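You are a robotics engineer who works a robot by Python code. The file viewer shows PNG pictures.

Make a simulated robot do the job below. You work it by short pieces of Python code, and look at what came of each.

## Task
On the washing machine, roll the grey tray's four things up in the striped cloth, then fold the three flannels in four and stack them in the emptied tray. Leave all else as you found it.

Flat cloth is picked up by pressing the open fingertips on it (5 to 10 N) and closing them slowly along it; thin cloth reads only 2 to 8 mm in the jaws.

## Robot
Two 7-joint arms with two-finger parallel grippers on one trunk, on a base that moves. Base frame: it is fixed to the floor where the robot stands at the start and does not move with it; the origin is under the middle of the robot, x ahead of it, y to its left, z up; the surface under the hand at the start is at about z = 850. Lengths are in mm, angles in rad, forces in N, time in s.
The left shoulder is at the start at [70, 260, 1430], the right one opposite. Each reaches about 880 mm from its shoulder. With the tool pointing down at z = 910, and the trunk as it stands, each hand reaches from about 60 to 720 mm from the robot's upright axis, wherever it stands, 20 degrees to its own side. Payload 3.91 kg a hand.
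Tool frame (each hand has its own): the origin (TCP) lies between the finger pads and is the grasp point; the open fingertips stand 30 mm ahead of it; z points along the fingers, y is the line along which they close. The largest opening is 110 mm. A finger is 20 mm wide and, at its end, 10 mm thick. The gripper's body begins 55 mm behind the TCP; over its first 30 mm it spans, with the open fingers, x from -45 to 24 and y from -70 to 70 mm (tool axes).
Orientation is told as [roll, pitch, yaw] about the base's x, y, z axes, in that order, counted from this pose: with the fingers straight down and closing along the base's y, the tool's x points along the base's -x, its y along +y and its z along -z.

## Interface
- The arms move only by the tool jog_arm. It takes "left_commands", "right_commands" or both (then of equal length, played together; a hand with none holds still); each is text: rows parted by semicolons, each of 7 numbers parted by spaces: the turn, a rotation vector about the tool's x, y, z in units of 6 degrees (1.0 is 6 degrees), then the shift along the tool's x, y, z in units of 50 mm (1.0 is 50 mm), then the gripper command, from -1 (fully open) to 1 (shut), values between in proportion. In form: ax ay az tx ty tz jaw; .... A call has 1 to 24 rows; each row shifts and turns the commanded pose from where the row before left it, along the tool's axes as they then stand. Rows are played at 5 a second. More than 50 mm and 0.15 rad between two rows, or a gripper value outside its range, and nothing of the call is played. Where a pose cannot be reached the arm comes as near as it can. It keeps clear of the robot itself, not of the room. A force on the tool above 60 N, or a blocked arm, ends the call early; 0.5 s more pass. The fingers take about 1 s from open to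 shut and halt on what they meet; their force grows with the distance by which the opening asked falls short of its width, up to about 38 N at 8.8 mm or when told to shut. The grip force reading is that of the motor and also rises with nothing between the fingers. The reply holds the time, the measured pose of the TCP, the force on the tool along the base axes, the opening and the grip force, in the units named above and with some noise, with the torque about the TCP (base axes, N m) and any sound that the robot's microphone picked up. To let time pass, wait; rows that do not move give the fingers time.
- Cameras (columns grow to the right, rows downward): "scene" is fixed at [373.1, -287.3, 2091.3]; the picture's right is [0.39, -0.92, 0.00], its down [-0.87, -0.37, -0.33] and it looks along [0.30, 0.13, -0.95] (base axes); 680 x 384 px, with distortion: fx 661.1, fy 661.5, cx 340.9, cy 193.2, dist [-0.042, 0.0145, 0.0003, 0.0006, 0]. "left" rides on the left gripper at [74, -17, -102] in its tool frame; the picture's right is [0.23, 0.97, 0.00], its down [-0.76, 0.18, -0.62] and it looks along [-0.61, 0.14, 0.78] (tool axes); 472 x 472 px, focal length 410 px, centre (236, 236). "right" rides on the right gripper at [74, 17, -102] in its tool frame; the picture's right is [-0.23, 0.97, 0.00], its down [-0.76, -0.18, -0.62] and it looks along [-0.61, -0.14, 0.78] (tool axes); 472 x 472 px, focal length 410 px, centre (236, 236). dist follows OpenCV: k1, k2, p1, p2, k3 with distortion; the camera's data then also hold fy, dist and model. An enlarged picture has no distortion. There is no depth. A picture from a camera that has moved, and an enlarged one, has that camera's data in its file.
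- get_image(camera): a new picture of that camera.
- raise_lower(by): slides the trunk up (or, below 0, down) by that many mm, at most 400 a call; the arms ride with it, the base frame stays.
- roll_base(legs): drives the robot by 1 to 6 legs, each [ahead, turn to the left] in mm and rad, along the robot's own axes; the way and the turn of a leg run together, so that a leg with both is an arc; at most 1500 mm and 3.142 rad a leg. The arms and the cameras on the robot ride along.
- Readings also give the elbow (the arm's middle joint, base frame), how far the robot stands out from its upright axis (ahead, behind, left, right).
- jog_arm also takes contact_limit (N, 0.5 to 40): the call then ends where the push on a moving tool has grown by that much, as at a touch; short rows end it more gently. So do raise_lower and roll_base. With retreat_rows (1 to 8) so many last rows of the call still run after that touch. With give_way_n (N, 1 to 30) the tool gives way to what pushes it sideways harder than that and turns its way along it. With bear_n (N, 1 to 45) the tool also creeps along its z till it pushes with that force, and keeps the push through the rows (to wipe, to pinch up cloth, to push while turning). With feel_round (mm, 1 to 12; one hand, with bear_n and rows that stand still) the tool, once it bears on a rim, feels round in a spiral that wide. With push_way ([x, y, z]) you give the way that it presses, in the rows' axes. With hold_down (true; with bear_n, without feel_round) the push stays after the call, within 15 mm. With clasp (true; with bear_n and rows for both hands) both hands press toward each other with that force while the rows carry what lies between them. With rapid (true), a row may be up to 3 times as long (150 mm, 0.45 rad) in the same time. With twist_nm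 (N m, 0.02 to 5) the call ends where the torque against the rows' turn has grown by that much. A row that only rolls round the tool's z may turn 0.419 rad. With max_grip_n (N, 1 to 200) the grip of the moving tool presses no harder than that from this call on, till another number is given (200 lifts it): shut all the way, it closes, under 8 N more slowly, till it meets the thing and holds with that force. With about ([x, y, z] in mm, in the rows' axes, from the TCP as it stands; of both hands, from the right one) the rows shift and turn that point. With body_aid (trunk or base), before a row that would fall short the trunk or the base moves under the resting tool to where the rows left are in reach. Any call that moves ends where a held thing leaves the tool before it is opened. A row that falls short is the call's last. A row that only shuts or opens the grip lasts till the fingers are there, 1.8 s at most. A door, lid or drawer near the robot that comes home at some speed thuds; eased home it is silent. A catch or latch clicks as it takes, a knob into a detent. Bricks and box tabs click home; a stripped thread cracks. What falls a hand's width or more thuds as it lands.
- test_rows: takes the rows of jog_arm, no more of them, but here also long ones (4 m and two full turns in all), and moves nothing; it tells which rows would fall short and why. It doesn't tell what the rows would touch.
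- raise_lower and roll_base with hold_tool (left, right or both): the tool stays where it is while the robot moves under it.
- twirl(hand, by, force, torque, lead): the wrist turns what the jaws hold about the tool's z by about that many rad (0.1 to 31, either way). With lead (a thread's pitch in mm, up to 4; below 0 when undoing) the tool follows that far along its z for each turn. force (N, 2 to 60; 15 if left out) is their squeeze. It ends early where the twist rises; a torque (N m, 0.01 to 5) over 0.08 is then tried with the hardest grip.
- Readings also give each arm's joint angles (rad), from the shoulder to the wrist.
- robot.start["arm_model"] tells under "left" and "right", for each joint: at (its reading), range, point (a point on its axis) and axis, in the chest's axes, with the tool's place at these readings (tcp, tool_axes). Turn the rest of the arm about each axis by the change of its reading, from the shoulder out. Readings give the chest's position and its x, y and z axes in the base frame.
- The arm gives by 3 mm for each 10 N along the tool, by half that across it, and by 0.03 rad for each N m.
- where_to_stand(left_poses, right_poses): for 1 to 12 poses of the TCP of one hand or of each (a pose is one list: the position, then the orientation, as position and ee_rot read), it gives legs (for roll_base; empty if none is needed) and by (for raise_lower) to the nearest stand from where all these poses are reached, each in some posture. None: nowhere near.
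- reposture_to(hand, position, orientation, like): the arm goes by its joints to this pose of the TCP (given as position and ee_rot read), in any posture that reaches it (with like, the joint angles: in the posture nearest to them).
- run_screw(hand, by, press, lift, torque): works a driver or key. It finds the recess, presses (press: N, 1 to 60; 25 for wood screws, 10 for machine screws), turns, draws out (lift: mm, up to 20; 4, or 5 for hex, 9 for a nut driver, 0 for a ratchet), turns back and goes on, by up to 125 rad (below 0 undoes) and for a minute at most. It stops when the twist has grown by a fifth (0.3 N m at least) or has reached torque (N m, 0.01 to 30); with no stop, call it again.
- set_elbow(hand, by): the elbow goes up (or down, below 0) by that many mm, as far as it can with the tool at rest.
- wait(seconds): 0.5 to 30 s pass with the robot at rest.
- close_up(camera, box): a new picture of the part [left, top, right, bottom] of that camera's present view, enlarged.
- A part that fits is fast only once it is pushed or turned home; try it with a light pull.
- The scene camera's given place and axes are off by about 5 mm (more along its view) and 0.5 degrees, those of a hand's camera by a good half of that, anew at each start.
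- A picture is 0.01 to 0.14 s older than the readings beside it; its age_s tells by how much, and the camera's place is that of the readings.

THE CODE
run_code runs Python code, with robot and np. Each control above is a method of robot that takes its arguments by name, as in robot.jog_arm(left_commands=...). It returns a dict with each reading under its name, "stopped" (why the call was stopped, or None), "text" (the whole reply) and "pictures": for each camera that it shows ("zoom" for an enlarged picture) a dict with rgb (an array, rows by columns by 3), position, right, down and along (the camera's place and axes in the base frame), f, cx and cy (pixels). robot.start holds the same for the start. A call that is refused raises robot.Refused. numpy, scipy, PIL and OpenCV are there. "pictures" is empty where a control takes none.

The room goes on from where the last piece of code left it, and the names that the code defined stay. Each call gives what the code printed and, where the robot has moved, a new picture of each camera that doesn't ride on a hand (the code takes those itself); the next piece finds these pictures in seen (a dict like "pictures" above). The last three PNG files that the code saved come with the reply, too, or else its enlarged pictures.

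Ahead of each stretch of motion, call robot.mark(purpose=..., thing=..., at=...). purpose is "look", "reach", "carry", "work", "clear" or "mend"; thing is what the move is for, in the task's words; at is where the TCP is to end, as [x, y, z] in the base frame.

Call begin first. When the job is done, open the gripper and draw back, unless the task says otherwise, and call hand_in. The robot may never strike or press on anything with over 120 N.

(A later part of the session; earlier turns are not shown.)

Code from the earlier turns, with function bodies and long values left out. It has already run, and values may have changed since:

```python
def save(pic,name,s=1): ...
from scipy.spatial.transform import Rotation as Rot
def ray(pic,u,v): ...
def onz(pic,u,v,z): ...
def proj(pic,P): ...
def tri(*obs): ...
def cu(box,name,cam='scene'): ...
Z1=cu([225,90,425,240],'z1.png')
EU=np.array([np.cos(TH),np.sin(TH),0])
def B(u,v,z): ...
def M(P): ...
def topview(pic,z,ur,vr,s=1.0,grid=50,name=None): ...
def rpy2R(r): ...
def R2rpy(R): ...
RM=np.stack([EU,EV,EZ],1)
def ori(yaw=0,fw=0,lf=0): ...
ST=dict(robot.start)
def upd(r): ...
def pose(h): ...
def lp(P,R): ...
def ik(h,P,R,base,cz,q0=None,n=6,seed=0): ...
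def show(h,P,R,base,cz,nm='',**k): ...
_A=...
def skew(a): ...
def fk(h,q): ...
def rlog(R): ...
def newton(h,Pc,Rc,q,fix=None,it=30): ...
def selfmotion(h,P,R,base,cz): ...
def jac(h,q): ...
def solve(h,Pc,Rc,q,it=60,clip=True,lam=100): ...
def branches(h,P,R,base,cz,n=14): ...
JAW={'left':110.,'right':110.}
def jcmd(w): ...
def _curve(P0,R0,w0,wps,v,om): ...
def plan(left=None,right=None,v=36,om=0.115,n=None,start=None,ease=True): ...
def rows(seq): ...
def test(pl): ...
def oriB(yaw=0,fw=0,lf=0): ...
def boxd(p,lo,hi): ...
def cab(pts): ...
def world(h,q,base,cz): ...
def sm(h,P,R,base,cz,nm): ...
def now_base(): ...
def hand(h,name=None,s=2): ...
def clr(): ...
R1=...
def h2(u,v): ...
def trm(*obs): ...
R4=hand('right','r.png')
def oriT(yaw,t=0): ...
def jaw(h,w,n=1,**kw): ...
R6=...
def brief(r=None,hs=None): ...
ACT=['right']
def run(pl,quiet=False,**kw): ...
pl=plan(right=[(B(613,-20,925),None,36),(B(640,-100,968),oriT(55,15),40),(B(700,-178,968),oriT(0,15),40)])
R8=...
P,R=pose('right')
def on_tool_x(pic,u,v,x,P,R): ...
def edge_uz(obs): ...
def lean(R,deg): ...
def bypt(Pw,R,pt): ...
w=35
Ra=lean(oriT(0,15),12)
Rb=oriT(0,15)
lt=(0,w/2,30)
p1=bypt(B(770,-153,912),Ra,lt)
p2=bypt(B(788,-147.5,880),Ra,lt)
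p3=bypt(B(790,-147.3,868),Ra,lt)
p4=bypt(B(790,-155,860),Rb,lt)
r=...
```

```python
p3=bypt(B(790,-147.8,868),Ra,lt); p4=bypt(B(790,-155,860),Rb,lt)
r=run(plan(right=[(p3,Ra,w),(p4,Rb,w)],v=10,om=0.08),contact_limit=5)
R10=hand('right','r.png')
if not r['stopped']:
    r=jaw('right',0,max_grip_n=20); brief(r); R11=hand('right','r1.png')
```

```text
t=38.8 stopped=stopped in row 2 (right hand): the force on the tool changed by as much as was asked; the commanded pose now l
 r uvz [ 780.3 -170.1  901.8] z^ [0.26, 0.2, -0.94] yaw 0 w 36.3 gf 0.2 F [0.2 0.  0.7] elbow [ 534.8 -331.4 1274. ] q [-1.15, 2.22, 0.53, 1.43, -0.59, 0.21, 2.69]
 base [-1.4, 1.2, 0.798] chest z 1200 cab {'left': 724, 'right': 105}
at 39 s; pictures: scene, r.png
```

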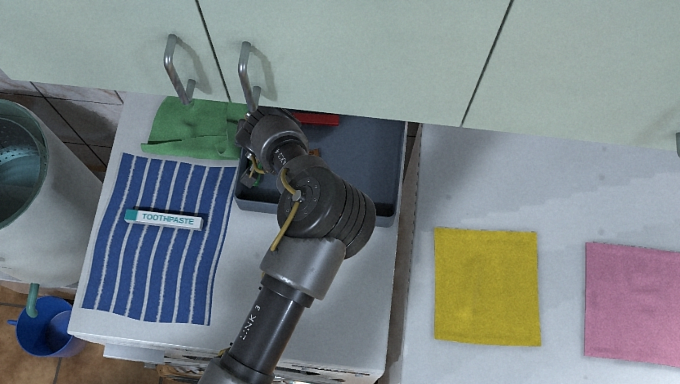

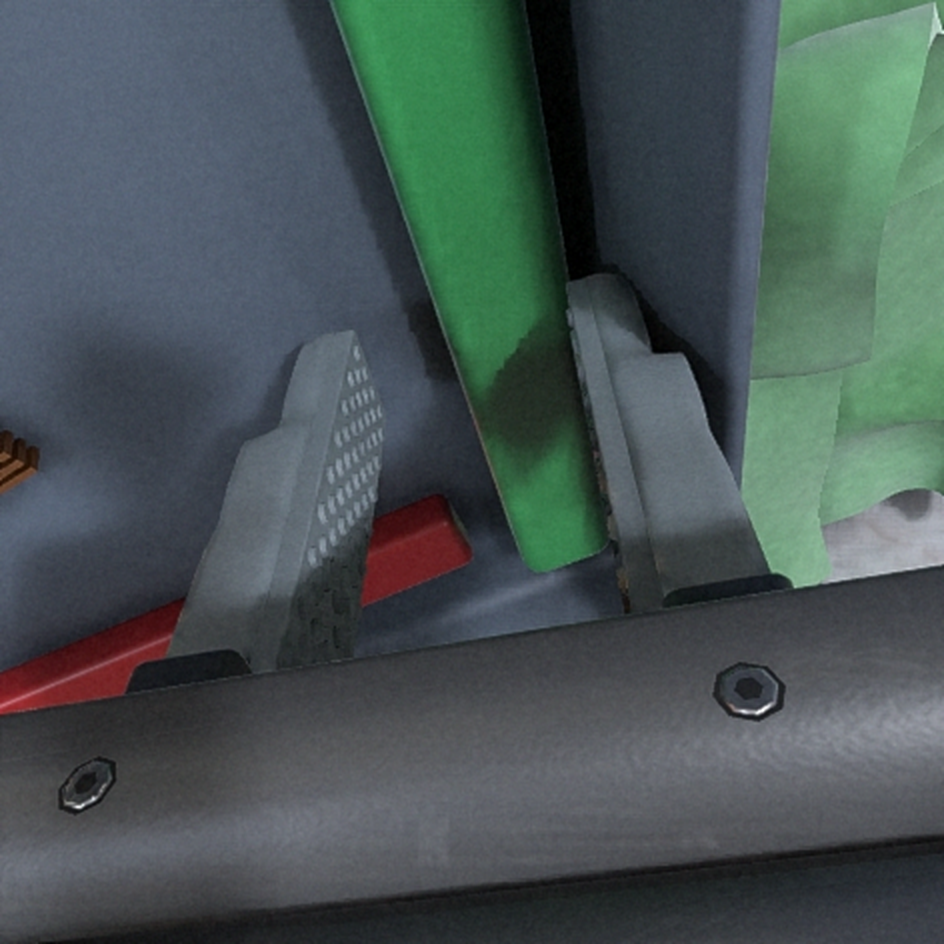

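```python
def edge_vz(obs):
    A=[];b=[]
    for pic,u,v in obs:
        o,d=ray(pic,u,v);o=M(o);d=M(d); n_=np.array([d[2],-d[1]]); n_/=np.linalg.norm(n_); A.append(n_); b.append(n_@o[[1,2]])
    return np.linalg.lstsq(np.array(A),np.array(b),rcond=None)[0]
print(M(R10['position']))
for z in (910,915,920,925): print(z,'outer',M(onz(R10,*h2(765,200),z)),M(onz(R8,*h2(668,150),z)),'inner',M(onz(R10,*h2(742,200),z)),M(onz(R8,*h2(657,150),z)))
for z in (870,874): print(z,'case left',M(onz(R10,*h2(555,200),z)),M(onz(R8,*h2(590,200),z)),'right',M(onz(R10,*h2(402,200),z)),M(onz(R8,*h2(492,200),z)))
P,R=pose('right'); print('pad tip',M(P+R@np.array([10,36.3/2,30])),M(P+R@np.array([10,36.3/2+10,30])),'step',M(P+R@np.array([10,36.3/2+14,-2])))
print('seen tip',M(onz(R10,*h2(567,284),875)))
```

```text
[ 682.6 -170.9  983.6]
910 outer [ 747.9 -128.7  910. ] [ 698.1 -135.9  910. ] inner [ 746.7 -131.6  910. ] [ 697.6 -137.9  910. ]
915 outer [ 743.5 -131.6  915. ] [ 694.7 -136.8  915. ] inner [ 742.4 -134.3  915. ] [ 694.2 -138.8  915. ]
920 outer [ 739.  -134.4  920. ] [ 691.3 -137.7  920. ] inner [ 738. -137.  920.] [ 690.8 -139.6  920. ]
925 outer [ 734.6 -137.3  925. ] [ 687.9 -138.6  925. ] inner [ 733.6 -139.6  925. ] [ 687.5 -140.5  925. ]
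870 case left [ 767.7 -143.9  870. ] [ 734.3 -148.4  870. ] right [ 757.7 -168.   870. ] [ 727.9 -172.6  870. ]
874 case left [ 764.7 -144.9  874. ] [ 731.4 -148.7  874. ] right [ 755.1 -168.1  874. ] [ 725.1 -172.3  874. ]
pad tip [ 778.5 -145.7  874.8] [ 778.5 -135.9  876.9] step [ 770.  -138.5  907.9]
seen tip [ 781.5 -145.4  875. ]
at 39 s; pictures: none, as the robot has not moved
```

```python
P,R=pose('right')
robot.mark(purpose='work',thing='green case: draw it off the tray wall',at=(P+B(0,-13,-1)).tolist())
r=run(plan(right=[(P+B(0,-2,-1.2),R,w),(P+B(0,-13,-1.2),R,w)],v=5,ease=False))
R11=hand('right','r.png')
for z in (874,): print(z,topview(R11,873,(700,920),(-260,-100),4,grid=10,name='t1.png').shape)
```

```text
t=39.9 stopped=None
 r uvz [ 780.  -182.9  901.6] z^ [0.26, 0.21, -0.94] yaw 0 w 36.3 gf 0.5 F [0.  1.1 2.6] elbow [ 531.3 -339.7 1274. ] q [-1.14, 2.19, 0.52, 1.43, -0.58, 0.21, 2.67]
 base [-1.4, 1.2, 0.798] chest z 1200 cab {'left': 724, 'right': 106}
874 (880, 640, 3)
at 40 s; pictures: scene, r.png, t1.png
```

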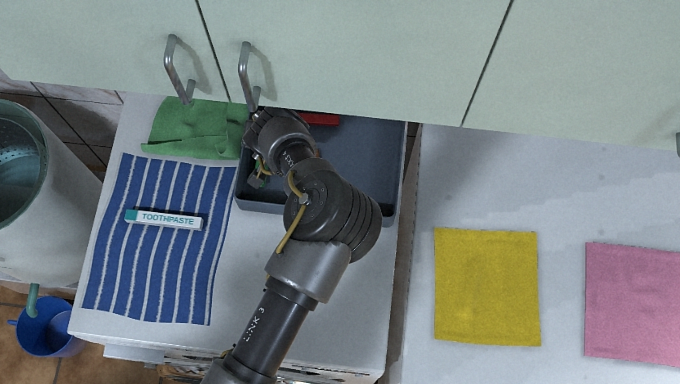

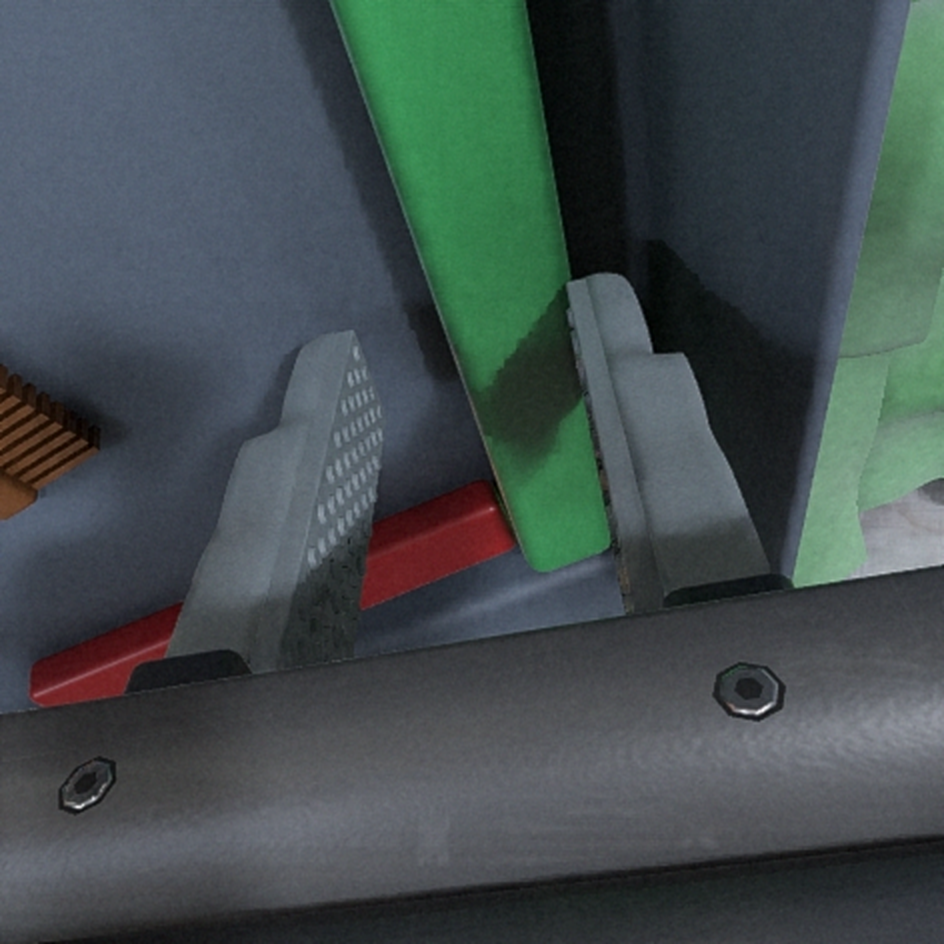

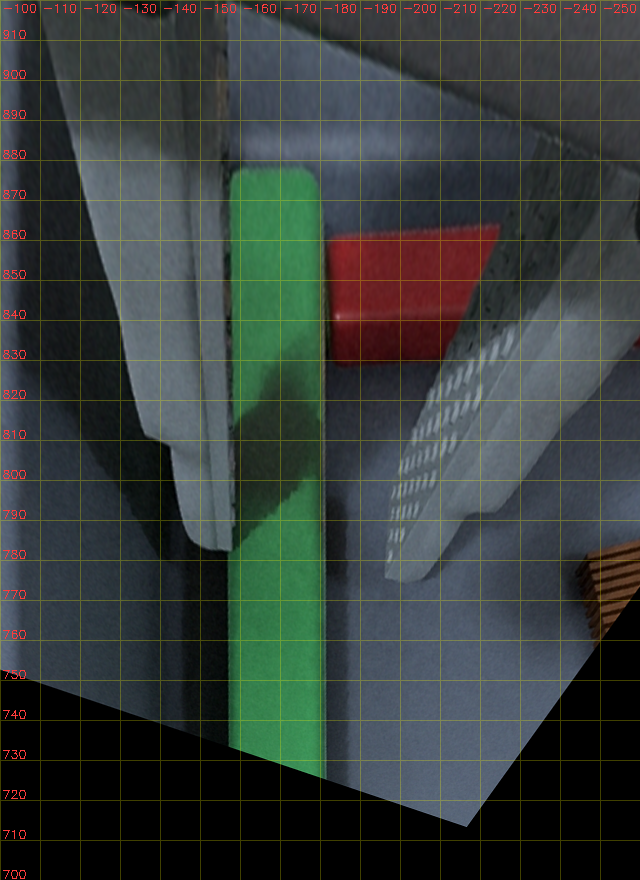

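```python
G=B(783,-171,888.5)
robot.mark(purpose='reach',thing='green case',at=G.tolist())
w=36.3; lt=(0,w/2,30)
pa=bypt(B(789,-153.5,879.5),lean(Rb,7),lt)
r=run(plan(right=[(pa,lean(Rb,7),35),(G+B(0,-0.5,8),Rb,35),(G,Rb,35)],v=12,om=0.09))
if not r['stopped'] and abs(ST['right_ft_force'][2])<3:
    r=jaw('right',0,max_grip_n=20); brief(r)
R12=hand('right','r.png')
```

```text
t=41.4 stopped=None
 r uvz [ 783.7 -172.3  887.5] z^ [0.26, -0.01, -0.97] yaw -0 w 36.3 gf 0.0 F [-0.1  0.1  0.1] elbow [ 550.3 -267.1 1289. ] q [-1.16, 2.41, 0.38, 1.4, -0.61, 0.19, 2.8]
 base [-1.4, 1.2, 0.798] chest z 1200 cab {'left': 723, 'right': 90}
t=42.5 stopped=None
 r uvz [ 783.8 -172.1  887.7] z^ [0.26, -0.01, -0.97] yaw -0 w 23.0 gf 17.1 F [-0.1  0.  -0.1] elbow [ 551.3 -267.4 1289. ] q [-1.16, 2.41, 0.38, 1.4, -0.61, 0.19, 2.8]
 base [-1.4, 1.2, 0.798] chest z 1200 cab {'left': 723, 'right': 90}
at 43 s; pictures: scene, r.png
```

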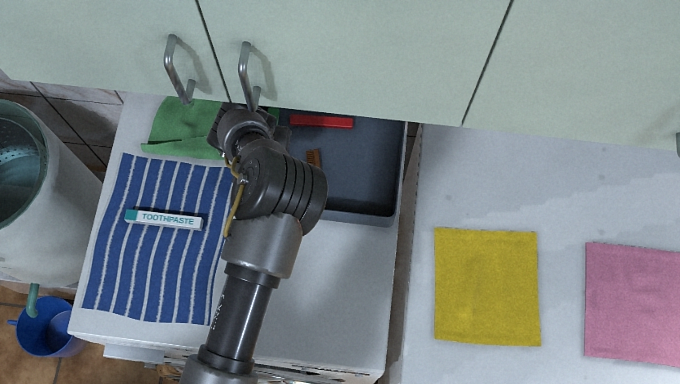

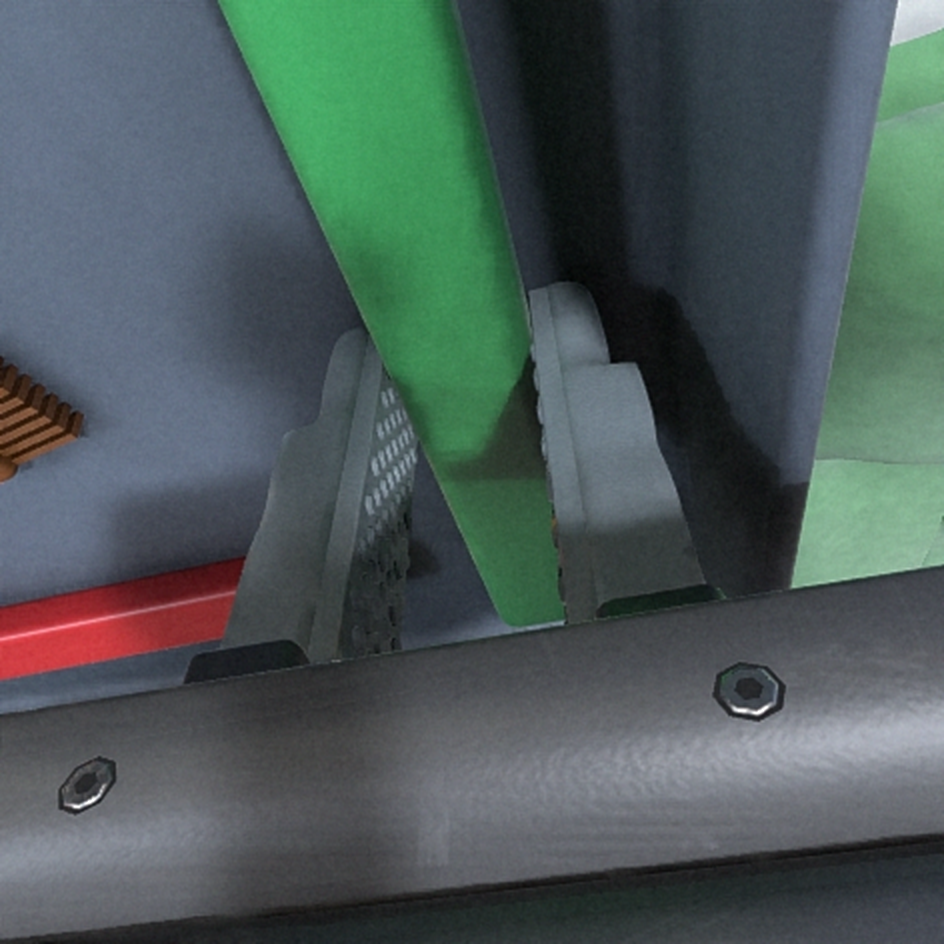

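```python
for h in _A: _A[h]['rg']=_A[h]['rg']+np.array([-.02,.02])*0
def predict(pl,base=None,cz=None,q0=None,verbose=True):
    b,z=now_base(); b=base or b; cz=cz or z; Rb_=Rot.from_euler('z',b[2]).as_matrix(); o=np.array([b[0],b[1],cz]); res={}
    for h,seq in pl.items():
        q=np.array(q0[h] if q0 else ST[h+'_joint angles'],float); cl=[];er=[]
        for P,R,_ in seq:
            q,e,pts=solve(h,Rb_.T@(P-o),Rb_.T@R,q,it=25); cl.append(cab(world(h,q,b,cz))); er.append(e)
        res[h]=q
        if verbose: print('pred',h,'min cab %.0f at %d'%(min(cl),np.argmin(cl)),'max err %.1f'%max(er),np.round(q,2).tolist(),M(world(h,q,b,cz)[3]))
    return res
# case middle is about 7 mm beyond the TCP along its length
G=B(577,0,885)
pl=plan(right=[(B(765,-180,932),oriT(0,15)),(B(715,-165,966),oriT(25,15)),(B(600,-70,962),oriT(80,15)),(B(577,-4,915),oriT(90,15))])
predict(pl); r=test(pl)
```

```text
pred right min cab 62 at 4 max err 0.2 [-1.0, 2.55, 0.42, 2.0, -0.41, 0.09, 1.74] [ 535.5 -225.4 1348.2]
TEST (18 rows): every row is in reach
at 43 s; pictures: scene
```

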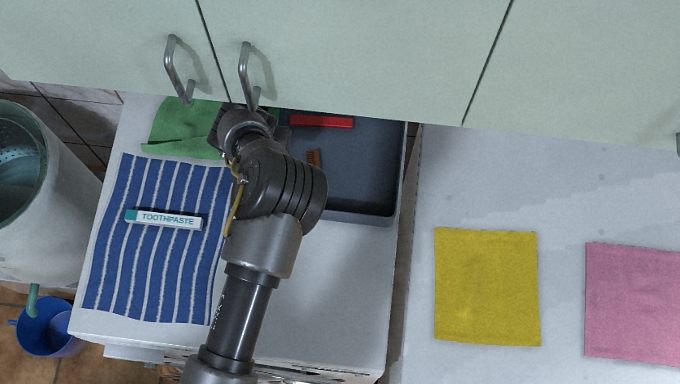

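```python
V={'a':[(B(755,-205,912),oriT(8,15)),(B(705,-205,964),oriT(40,15)),(B(595,-80,962),oriT(82,15)),(B(577,-4,915),oriT(90,15))],
'b':[(B(760,-190,915),oriT(5,15)),(B(715,-190,964),oriT(15,17)),(B(595,-100,962),oriT(70,15)),(B(577,-4,915),oriT(90,15))],
'c':[(B(755,-185,925),oriT(0,16)),(B(705,-185,968),oriT(0,20)),(B(590,-110,965),oriT(55,18)),(B(577,-4,915),oriT(90,15))]}
for k,v in V.items(): print(k); predict(plan(right=v))
```

```text
a
pred right min cab 75 at 5 max err 0.2 [-1.0, 2.55, 0.42, 2.0, -0.41, 0.09, 1.74] [ 535.5 -225.4 1348.2]
b
pred right min cab 72 at 3 max err 0.2 [-1.0, 2.55, 0.42, 2.0, -0.41, 0.09, 1.74] [ 535.5 -225.4 1348.2]
c
pred right min cab 70 at 3 max err 0.2 [-1.0, 2.55, 0.42, 2.0, -0.41, 0.09, 1.74] [ 535.5 -225.4 1348.2]
at 43 s; pictures: none, as the robot has not moved
```

```python
G=B(576,-1,884.5)
robot.mark(purpose='carry',thing='green case onto the striped cloth',at=G.tolist())
pl=plan(right=[(B(757,-205,913),oriT(8,15)),(B(714,-205,964),oriT(40,15)),(B(595,-80,962),oriT(82,15)),(B(576,-3,915),oriT(90,15))])
predict(pl); r=test(pl)
if 'short' not in r['text']:
    r=run(pl); R13=hand('right','r.png'); topview(R13,871,(480,720),(-120,160),3,grid=20,name='t1.png')
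```

```text
pred right min cab 72 at 6 max err 0.2 [-1.01, 2.55, 0.43, 2.01, -0.42, 0.09, 1.74] [ 535.7 -225.2 1347.7]
TEST (17 rows): every row is in reach
t=46.9 stopped=None
 r uvz [575.   -2.5 915.1] z^ [-0.0, 0.26, -0.97] yaw 90 w 23.0 gf 17.1 F [-0.1  0.  -0.4] elbow [ 540.6 -236.2 1339. ] q [-1.03, 2.51, 0.49, 2.01, -0.48, 0.08, 1.73]
 base [-1.4, 1.2, 0.798] chest z 1200 cab {'left': 723, 'right': 74}
at 47 s; pictures: scene, r.png, t1.png
```

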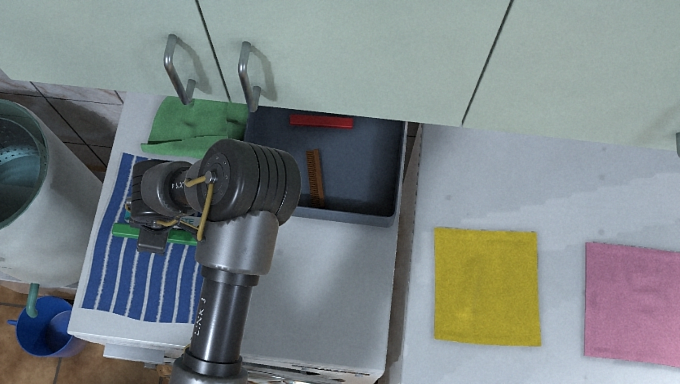

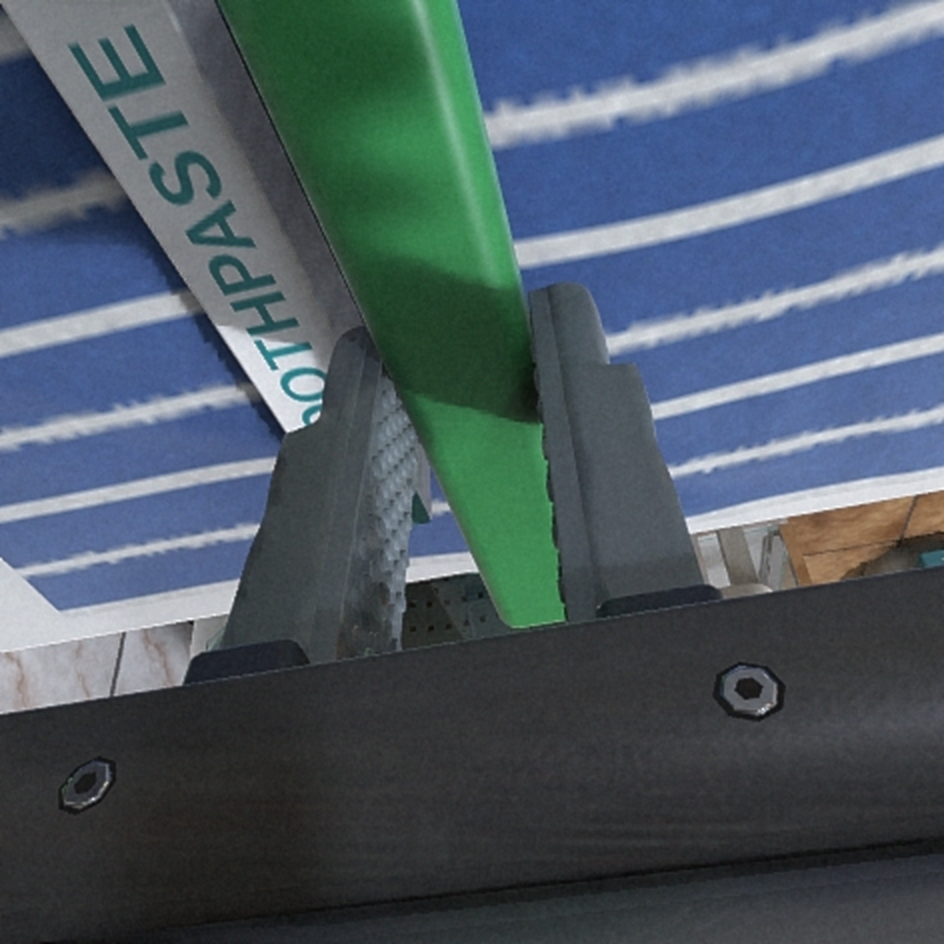

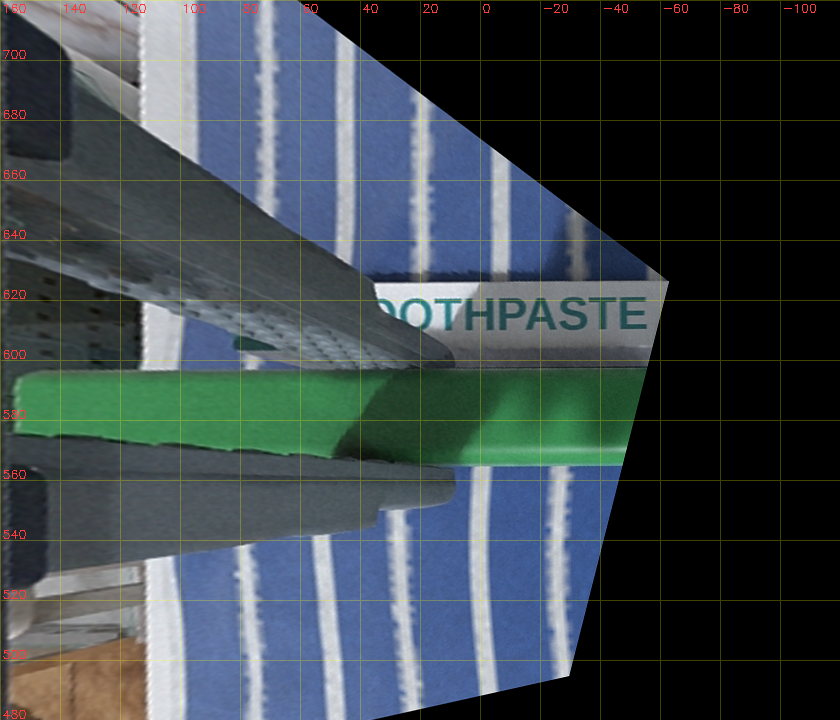

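```python
Rp=oriT(90,15)
r=run(plan(right=[(B(577,-1,884.8),Rp)],v=14))
if not r['stopped']:
    r=run(plan(right=[(B(575.5,-1,885),Rp,29),(B(575.5,-1,885),Rp,29)],n=2,ease=False),quiet=True)
    robot.mark(purpose='work',thing='toothpaste and green case: push them together',at=B(601,-1,890).tolist())
    r=run(plan(right=[(B(575.5,-3,914),Rp,30),(B(597,-3,916),Rp,86)],v=14,n=6),quiet=True)
    r=run(plan(right=[(B(599,-1,890),Rp,86)],v=14))
    R14=hand('right','r.png')
```

```text
t=48.1 stopped=None
 r uvz [577.2  -1.  884.7] z^ [0.0, 0.26, -0.97] yaw 90 w 23.0 gf 17.5 F [-0.1 -0.1 -0.3] elbow [ 549.7 -226.3 1316. ] q [-1.11, 2.52, 0.49, 1.98, -0.45, 0.03, 1.7]
 base [-1.4, 1.2, 0.798] chest z 1200 cab {'left': 723, 'right': 73}
t=52.3 stopped=None
 r uvz [598.7  -1.  889.7] z^ [0.01, 0.26, -0.97] yaw 90 w 86.2 gf 0.0 F [-0.2 -0.  -0.1] elbow [ 548.4 -227.  1318. ] q [-1.11, 2.52, 0.49, 1.91, -0.45, 0.09, 1.67]
 base [-1.4, 1.2, 0.798] chest z 1200 cab {'left': 723, 'right': 73}
at 52 s; pictures: scene, r.png
```

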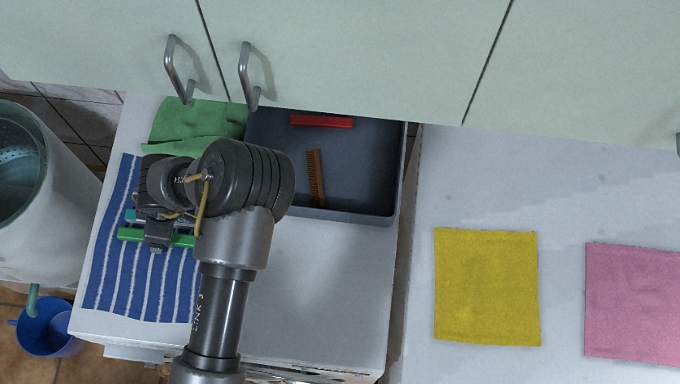

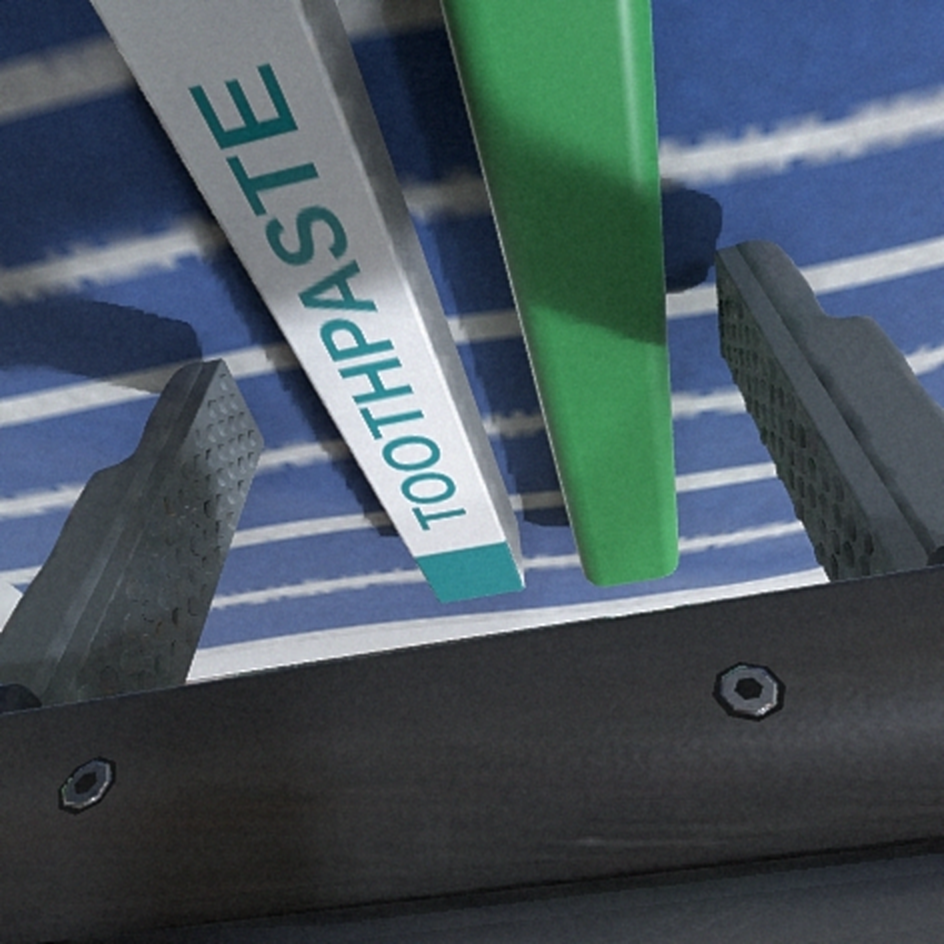

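```python
def jaws(h,ws,**kw):
    hs=[h] if isinstance(h,str) else h
    r=upd(robot.jog_arm(**{x+'_commands':'; '.join('0 0 0 0 0 0 %.4f'%jcmd(w) for w in ws) for x in hs},**kw))
    for x in hs: JAW[x]=ws[-1]
    return r
r=jaws('right',[72,62,55,49,45],max_grip_n=8); brief(r)
R15=hand('right','r.png'); topview(R15,873,(520,680),(-100,120),4,grid=10,name='t1.png')
```

```text
t=55.5 stopped=None
 r uvz [599.4  -1.3 889.6] z^ [0.0, 0.26, -0.97] yaw 90 w 47.2 gf 0.1 F [0.  0.1 0. ] elbow [ 549.4 -227.3 1317. ] q [-1.11, 2.52, 0.49, 1.9, -0.45, 0.1, 1.67]
 base [-1.4, 1.2, 0.798] chest z 1200 cab {'left': 723, 'right': 73}
at 56 s; pictures: scene, r.png, t1.png
```

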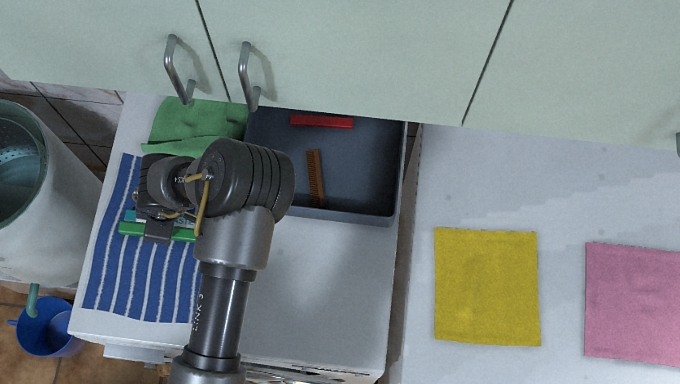

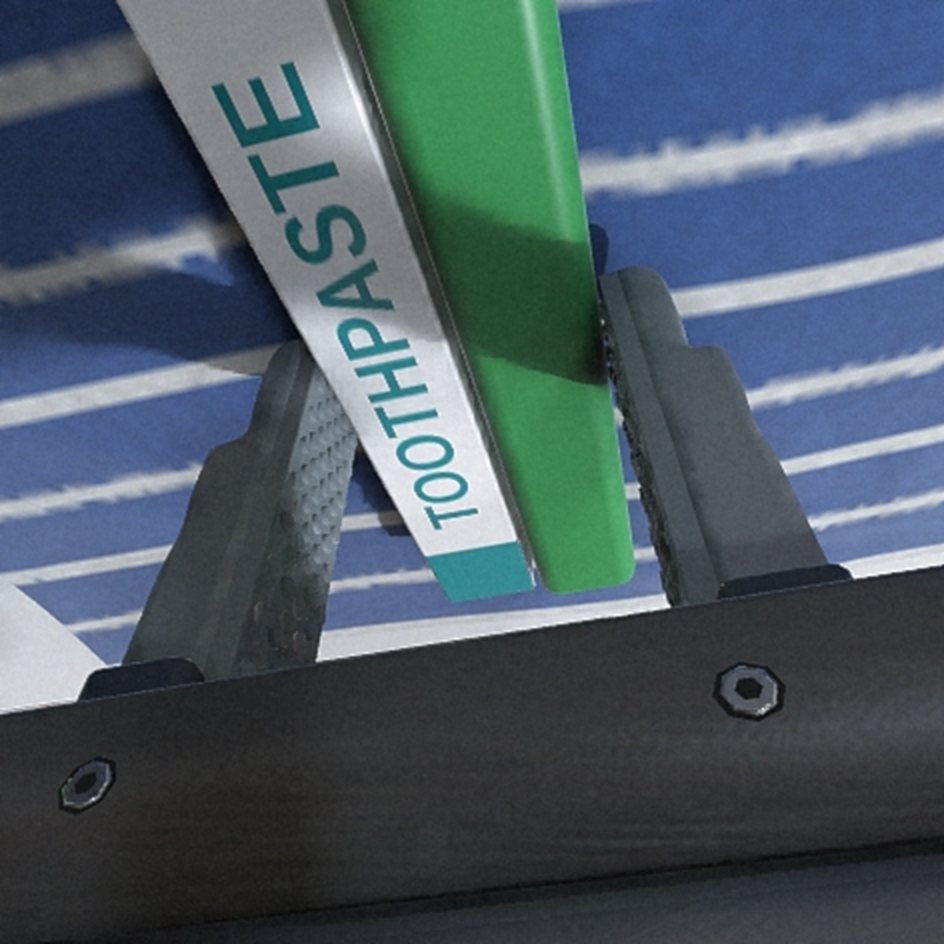

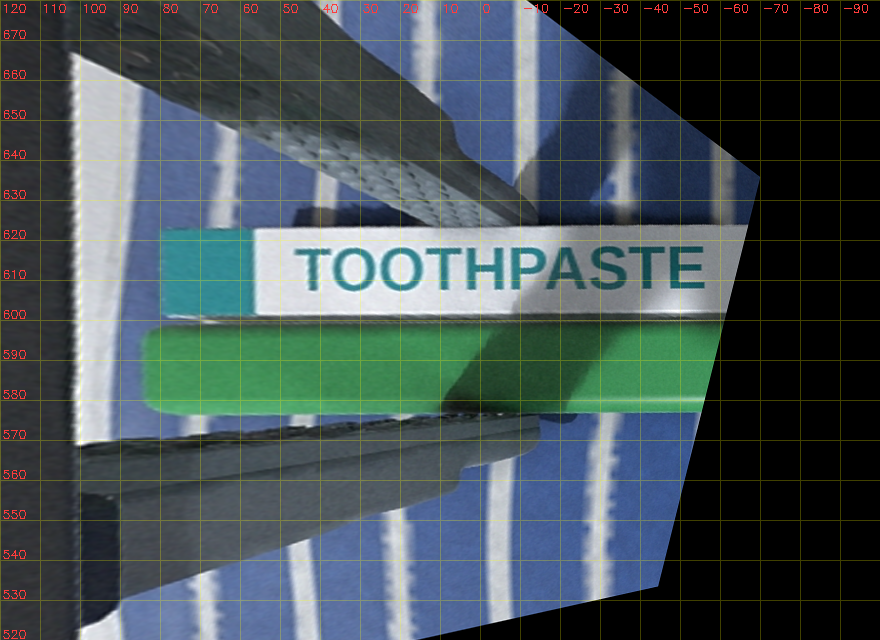

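```python
Rc=oriT(13.9,15); ax=B(np.cos(np.radians(13.9)),np.sin(np.radians(13.9)),0)
G=B(728.4,-282.8,887)-8*ax
robot.mark(purpose='reach',thing='comb in the grey tray',at=G.tolist())
pl=plan(right=[(B(599.4,-1.3,892),Rp,55),(B(598,-14,928),Rp,56),(B(612,-130,964),oriT(65,15),52),(B(690,-275,960),oriT(18,15),46),(G+B(-3,-1,32),Rc,44)])
predict(pl); r=test(pl)
if 'short' not in r['text']:
    r=run(pl,max_grip_n=15); R16=hand('right','r.png'); topview(R16,864,(640,900),(-380,-180),3.5,grid=20,name='t1.png')
```

```text
pred right min cab 72 at 1 max err 0.0 [-0.8, 2.05, 0.22, 1.66, -0.71, 0.1, 2.31] [ 481.9 -406.8 1304.4]
TEST (16 rows): every row is in reach
t=59.2 stopped=None
 r uvz [ 717.7 -285.8  919.7] z^ [0.25, 0.07, -0.97] yaw 14 w 44.1 gf 0.1 F [ 0.1 -0.1  0. ] elbow [ 482.8 -410.  1304. ] q [-0.78, 2.04, 0.22, 1.67, -0.72, 0.1, 2.31]
 base [-1.4, 1.2, 0.798] chest z 1200 cab {'left': 723, 'right': 114}
at 59 s; pictures: scene, r.png, t1.png
```

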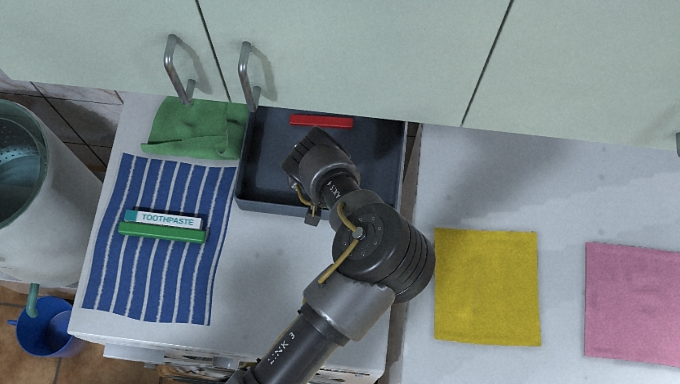

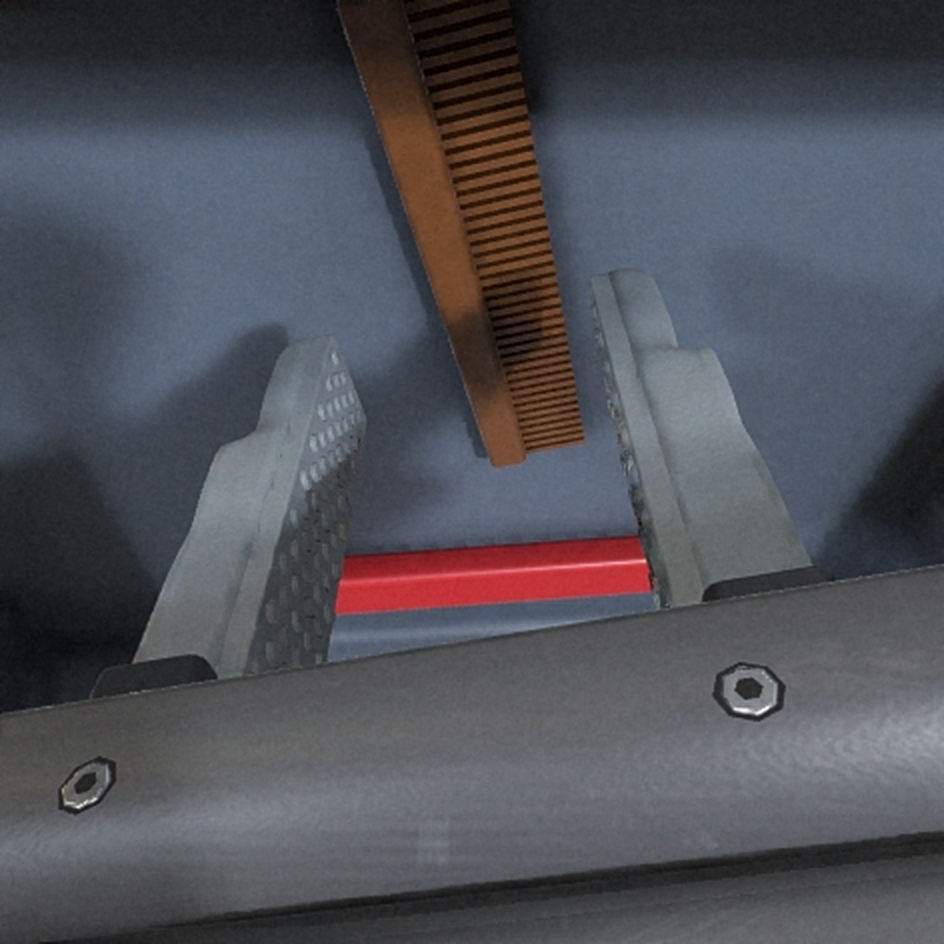

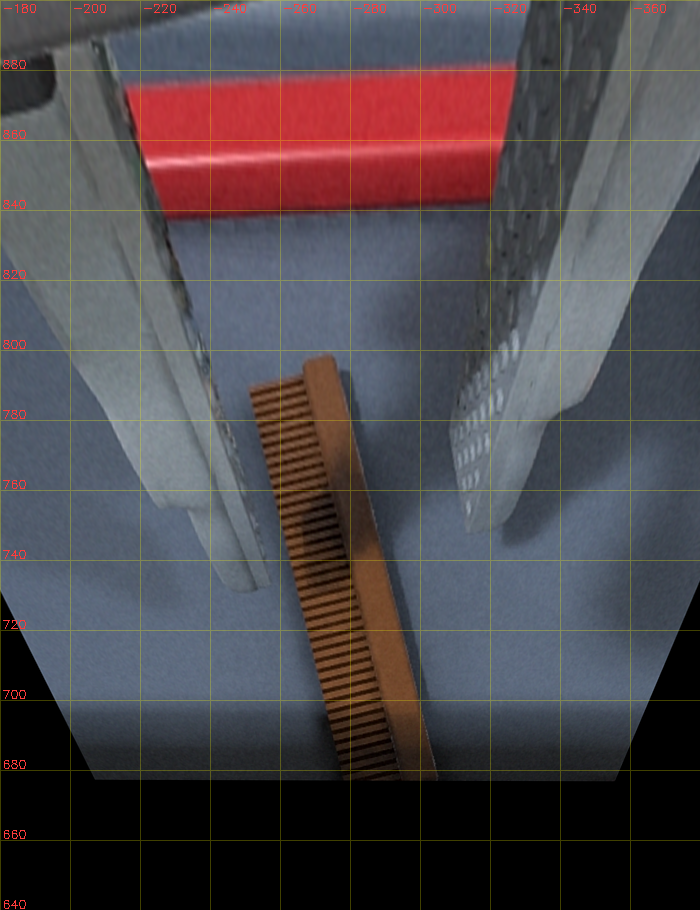

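```python
G=B(724.5,-280.8,886.6)
r=run(plan(right=[(G,Rc,38)],v=14))
if not r['stopped'] and abs(ST['right_ft_force'][2])<6:
    r=jaw('right',0,max_grip_n=15); brief(r); R17=hand('right','r1.png')
    if 22<ST['right_grip_width']<29:
        robot.mark(purpose='carry',thing='comb onto the things on the striped cloth',at=B(588,-1,904).tolist())
        pl=plan(right=[(B(735,-275,925),oriT(22,15)),(B(700,-215,963),oriT(48,15)),(B(600,-75,962),oriT(84,15)),(B(588,-3,925),Rp)])
        predict(pl); r=test(pl)
        if 'short' not in r['text']:
            r=run(pl); R18=hand('right','r.png'); topview(R18,871,(520,680),(-100,120),4,grid=10,name='t1.png')
```

```text
t=60.4 stopped=None
 r uvz [ 723.6 -280.8  886.5] z^ [0.25, 0.06, -0.97] yaw 14 w 38.2 gf 0.6 F [ 0.4 -0.9  2.2] elbow [ 497.4 -395.5 1288. ] q [-0.93, 2.06, 0.26, 1.62, -0.63, 0.08, 2.33]
 base [-1.4, 1.2, 0.798] chest z 1200 cab {'left': 723, 'right': 126}
t=61.8 stopped=None
 r uvz [ 723.6 -280.5  886.5] z^ [0.25, 0.06, -0.97] yaw 14 w 25.4 gf 14.3 F [ 0.8 -0.2  2.6] elbow [ 497.7 -394.5 1288. ] q [-0.93, 2.06, 0.26, 1.62, -0.64, 0.07, 2.33]
 base [-1.4, 1.2, 0.798] chest z 1200 cab {'left': 723, 'right': 126}
pred right min cab 75 at 15 max err 0.0 [-1.0, 2.52, 0.46, 1.97, -0.47, 0.13, 1.71] [ 535.1 -233.7 1347.6]
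TEST (15 rows): every row is in reach
t=65.3 stopped=None
 r uvz [587.5  -3.4 924.5] z^ [-0.0, 0.26, -0.97] yaw 90 w 25.4 gf 14.3 F [0.1 0.1 0. ] elbow [ 538.3 -243.9 1339. ] q [-1.02, 2.48, 0.52, 1.98, -0.52, 0.13, 1.7]
 base [-1.4, 1.2, 0.798] chest z 1199 cab {'left': 723, 'right': 76}
at 65 s; pictures: scene, r1.png, r.png, t1.png
```

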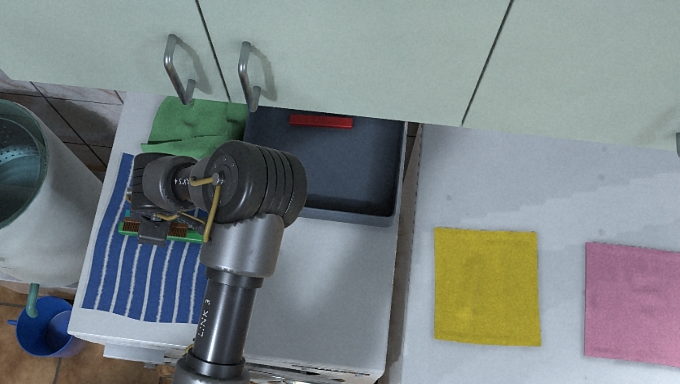

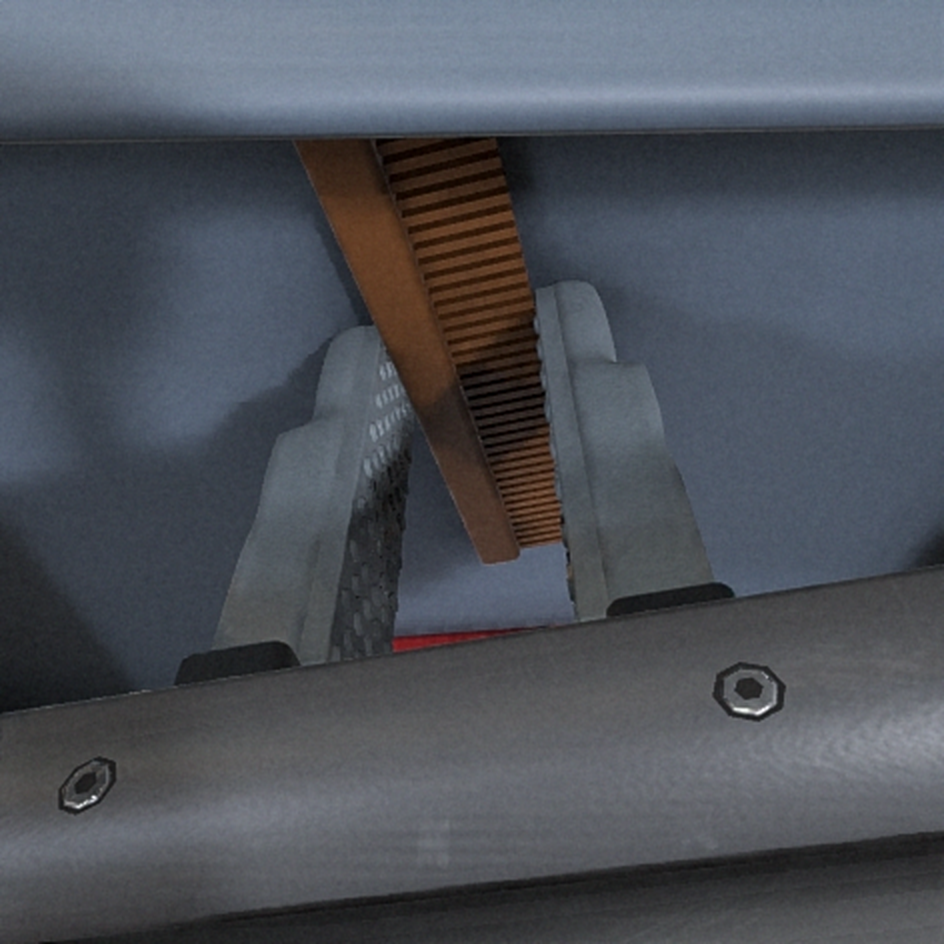

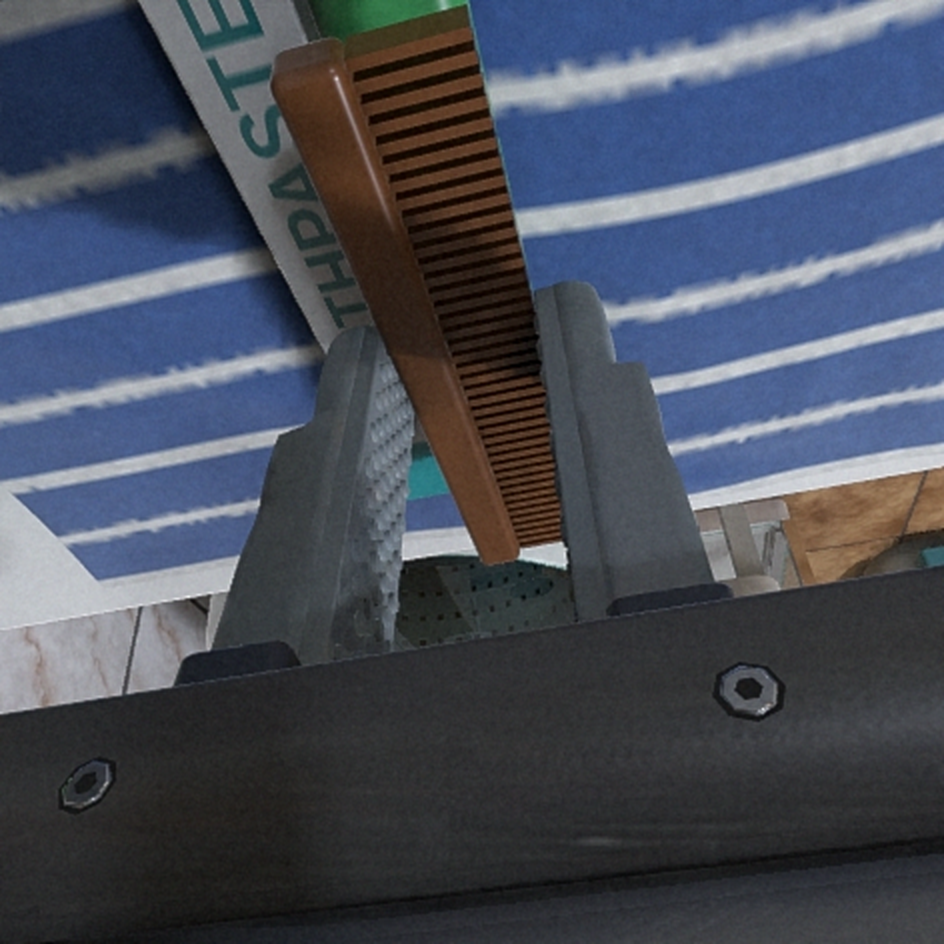

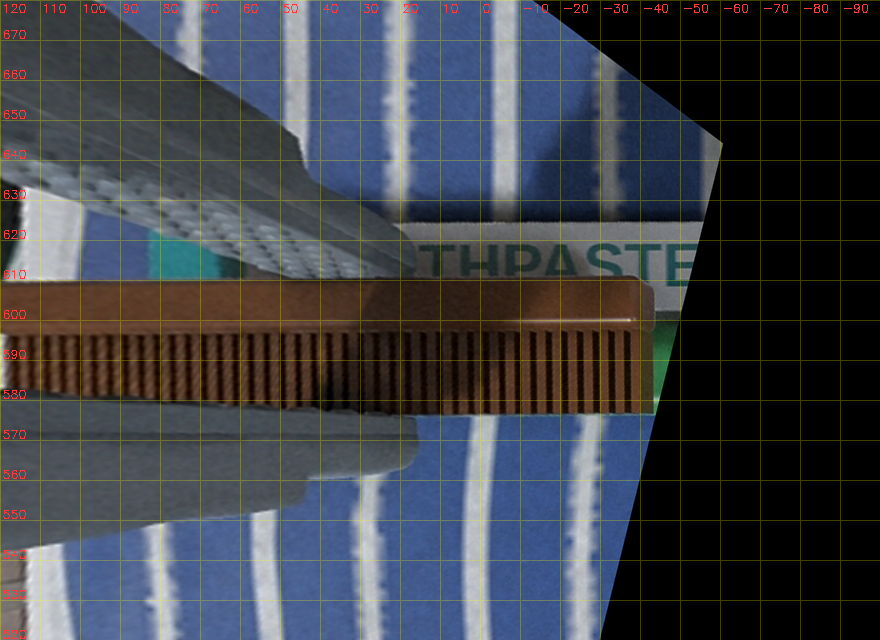

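```python
r=run(plan(right=[(B(587.8,-2,904.3),Rp)],v=12))
if not r['stopped']:
    r=jaws('right',[33,34]); R19=hand('right','r.png')
    Sx=robot.get_image(camera='scene')['pictures']['scene']; Z=cu([270,95,380,150],'z1.png'); topview(Z,868,(800,900),(-380,-160),4,grid=10,name='t1.png')
    for fw in (8,12,16):
        Rr=ori(92,fw); G=bypt(B(864,-272,860),Rr,(0,0,30))
        pl=plan(right=[(B(588,-12,935),Rp,36),(B(650,-150,964),ori(91,5,8),40),(B(790,-268,955),Rr,40),(G+B(-6,0,28),Rr,40),(G,Rr,38)])
        print(fw,M(G)); predict(pl); test(pl)
```

```text
t=66.5 stopped=None
 r uvz [588.1  -2.1 904.4] z^ [-0.0, 0.26, -0.97] yaw 90 w 25.4 gf 14.2 F [0.  0.1 0.1] elbow [ 545.4 -237.6 1325. ] q [-1.07, 2.49, 0.52, 1.96, -0.5, 0.09, 1.69]
 base [-1.4, 1.2, 0.798] chest z 1199 cab {'left': 723, 'right': 73}
8 [ 859.8 -272.   889.7]
pred right min cab 58 at 11 max err 66.0 [-1.13, 2.44, -0.04, 1.07, -0.27, 0.76, 1.22] [ 547.3 -267.1 1294.2]
TEST (15 rows): right hand would fall short: row 13, 14, 15 (row 13: joint 1 at its end (1 is at the shoulder); short by 13.0 mm and 0.0 rad; another posture of the arm reaches the last pose; with body_aid the robot looks for a place from which the rows are in reach)
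12 [ 857.8 -272.   889.3]
pred right min cab 61 at 11 max err 56.6 [-1.13, 2.51, -0.22, 1.11, -0.02, 0.68, 1.37] [ 549.  -250.5 1299.6]
TEST (15 rows): right hand would fall short: row 14, 15 (row 14: joint 1 at its end (1 is at the shoulder); short by 24.0 mm and 0.0 rad; another posture of the arm reaches the last pose; with body_aid the robot looks for a place from which the rows are in reach)
16 [ 855.7 -272.   888.8]
pred right min cab 65 at 11 max err 42.6 [-1.13, 2.41, 0.01, 1.12, -0.28, 0.54, 1.19] [ 545.7 -277.7 1291.1]
TEST (15 rows): right hand would fall short: row 14, 15 (row 14: joint 1 at its end (1 is at the shoulder); short by 13.0 mm and 0.0 rad; another posture of the arm reaches the last pose; with body_aid the robot looks for a place from which the rows are in reach)
at 67 s; pictures: scene, r.png, z1.png, t1.png
```

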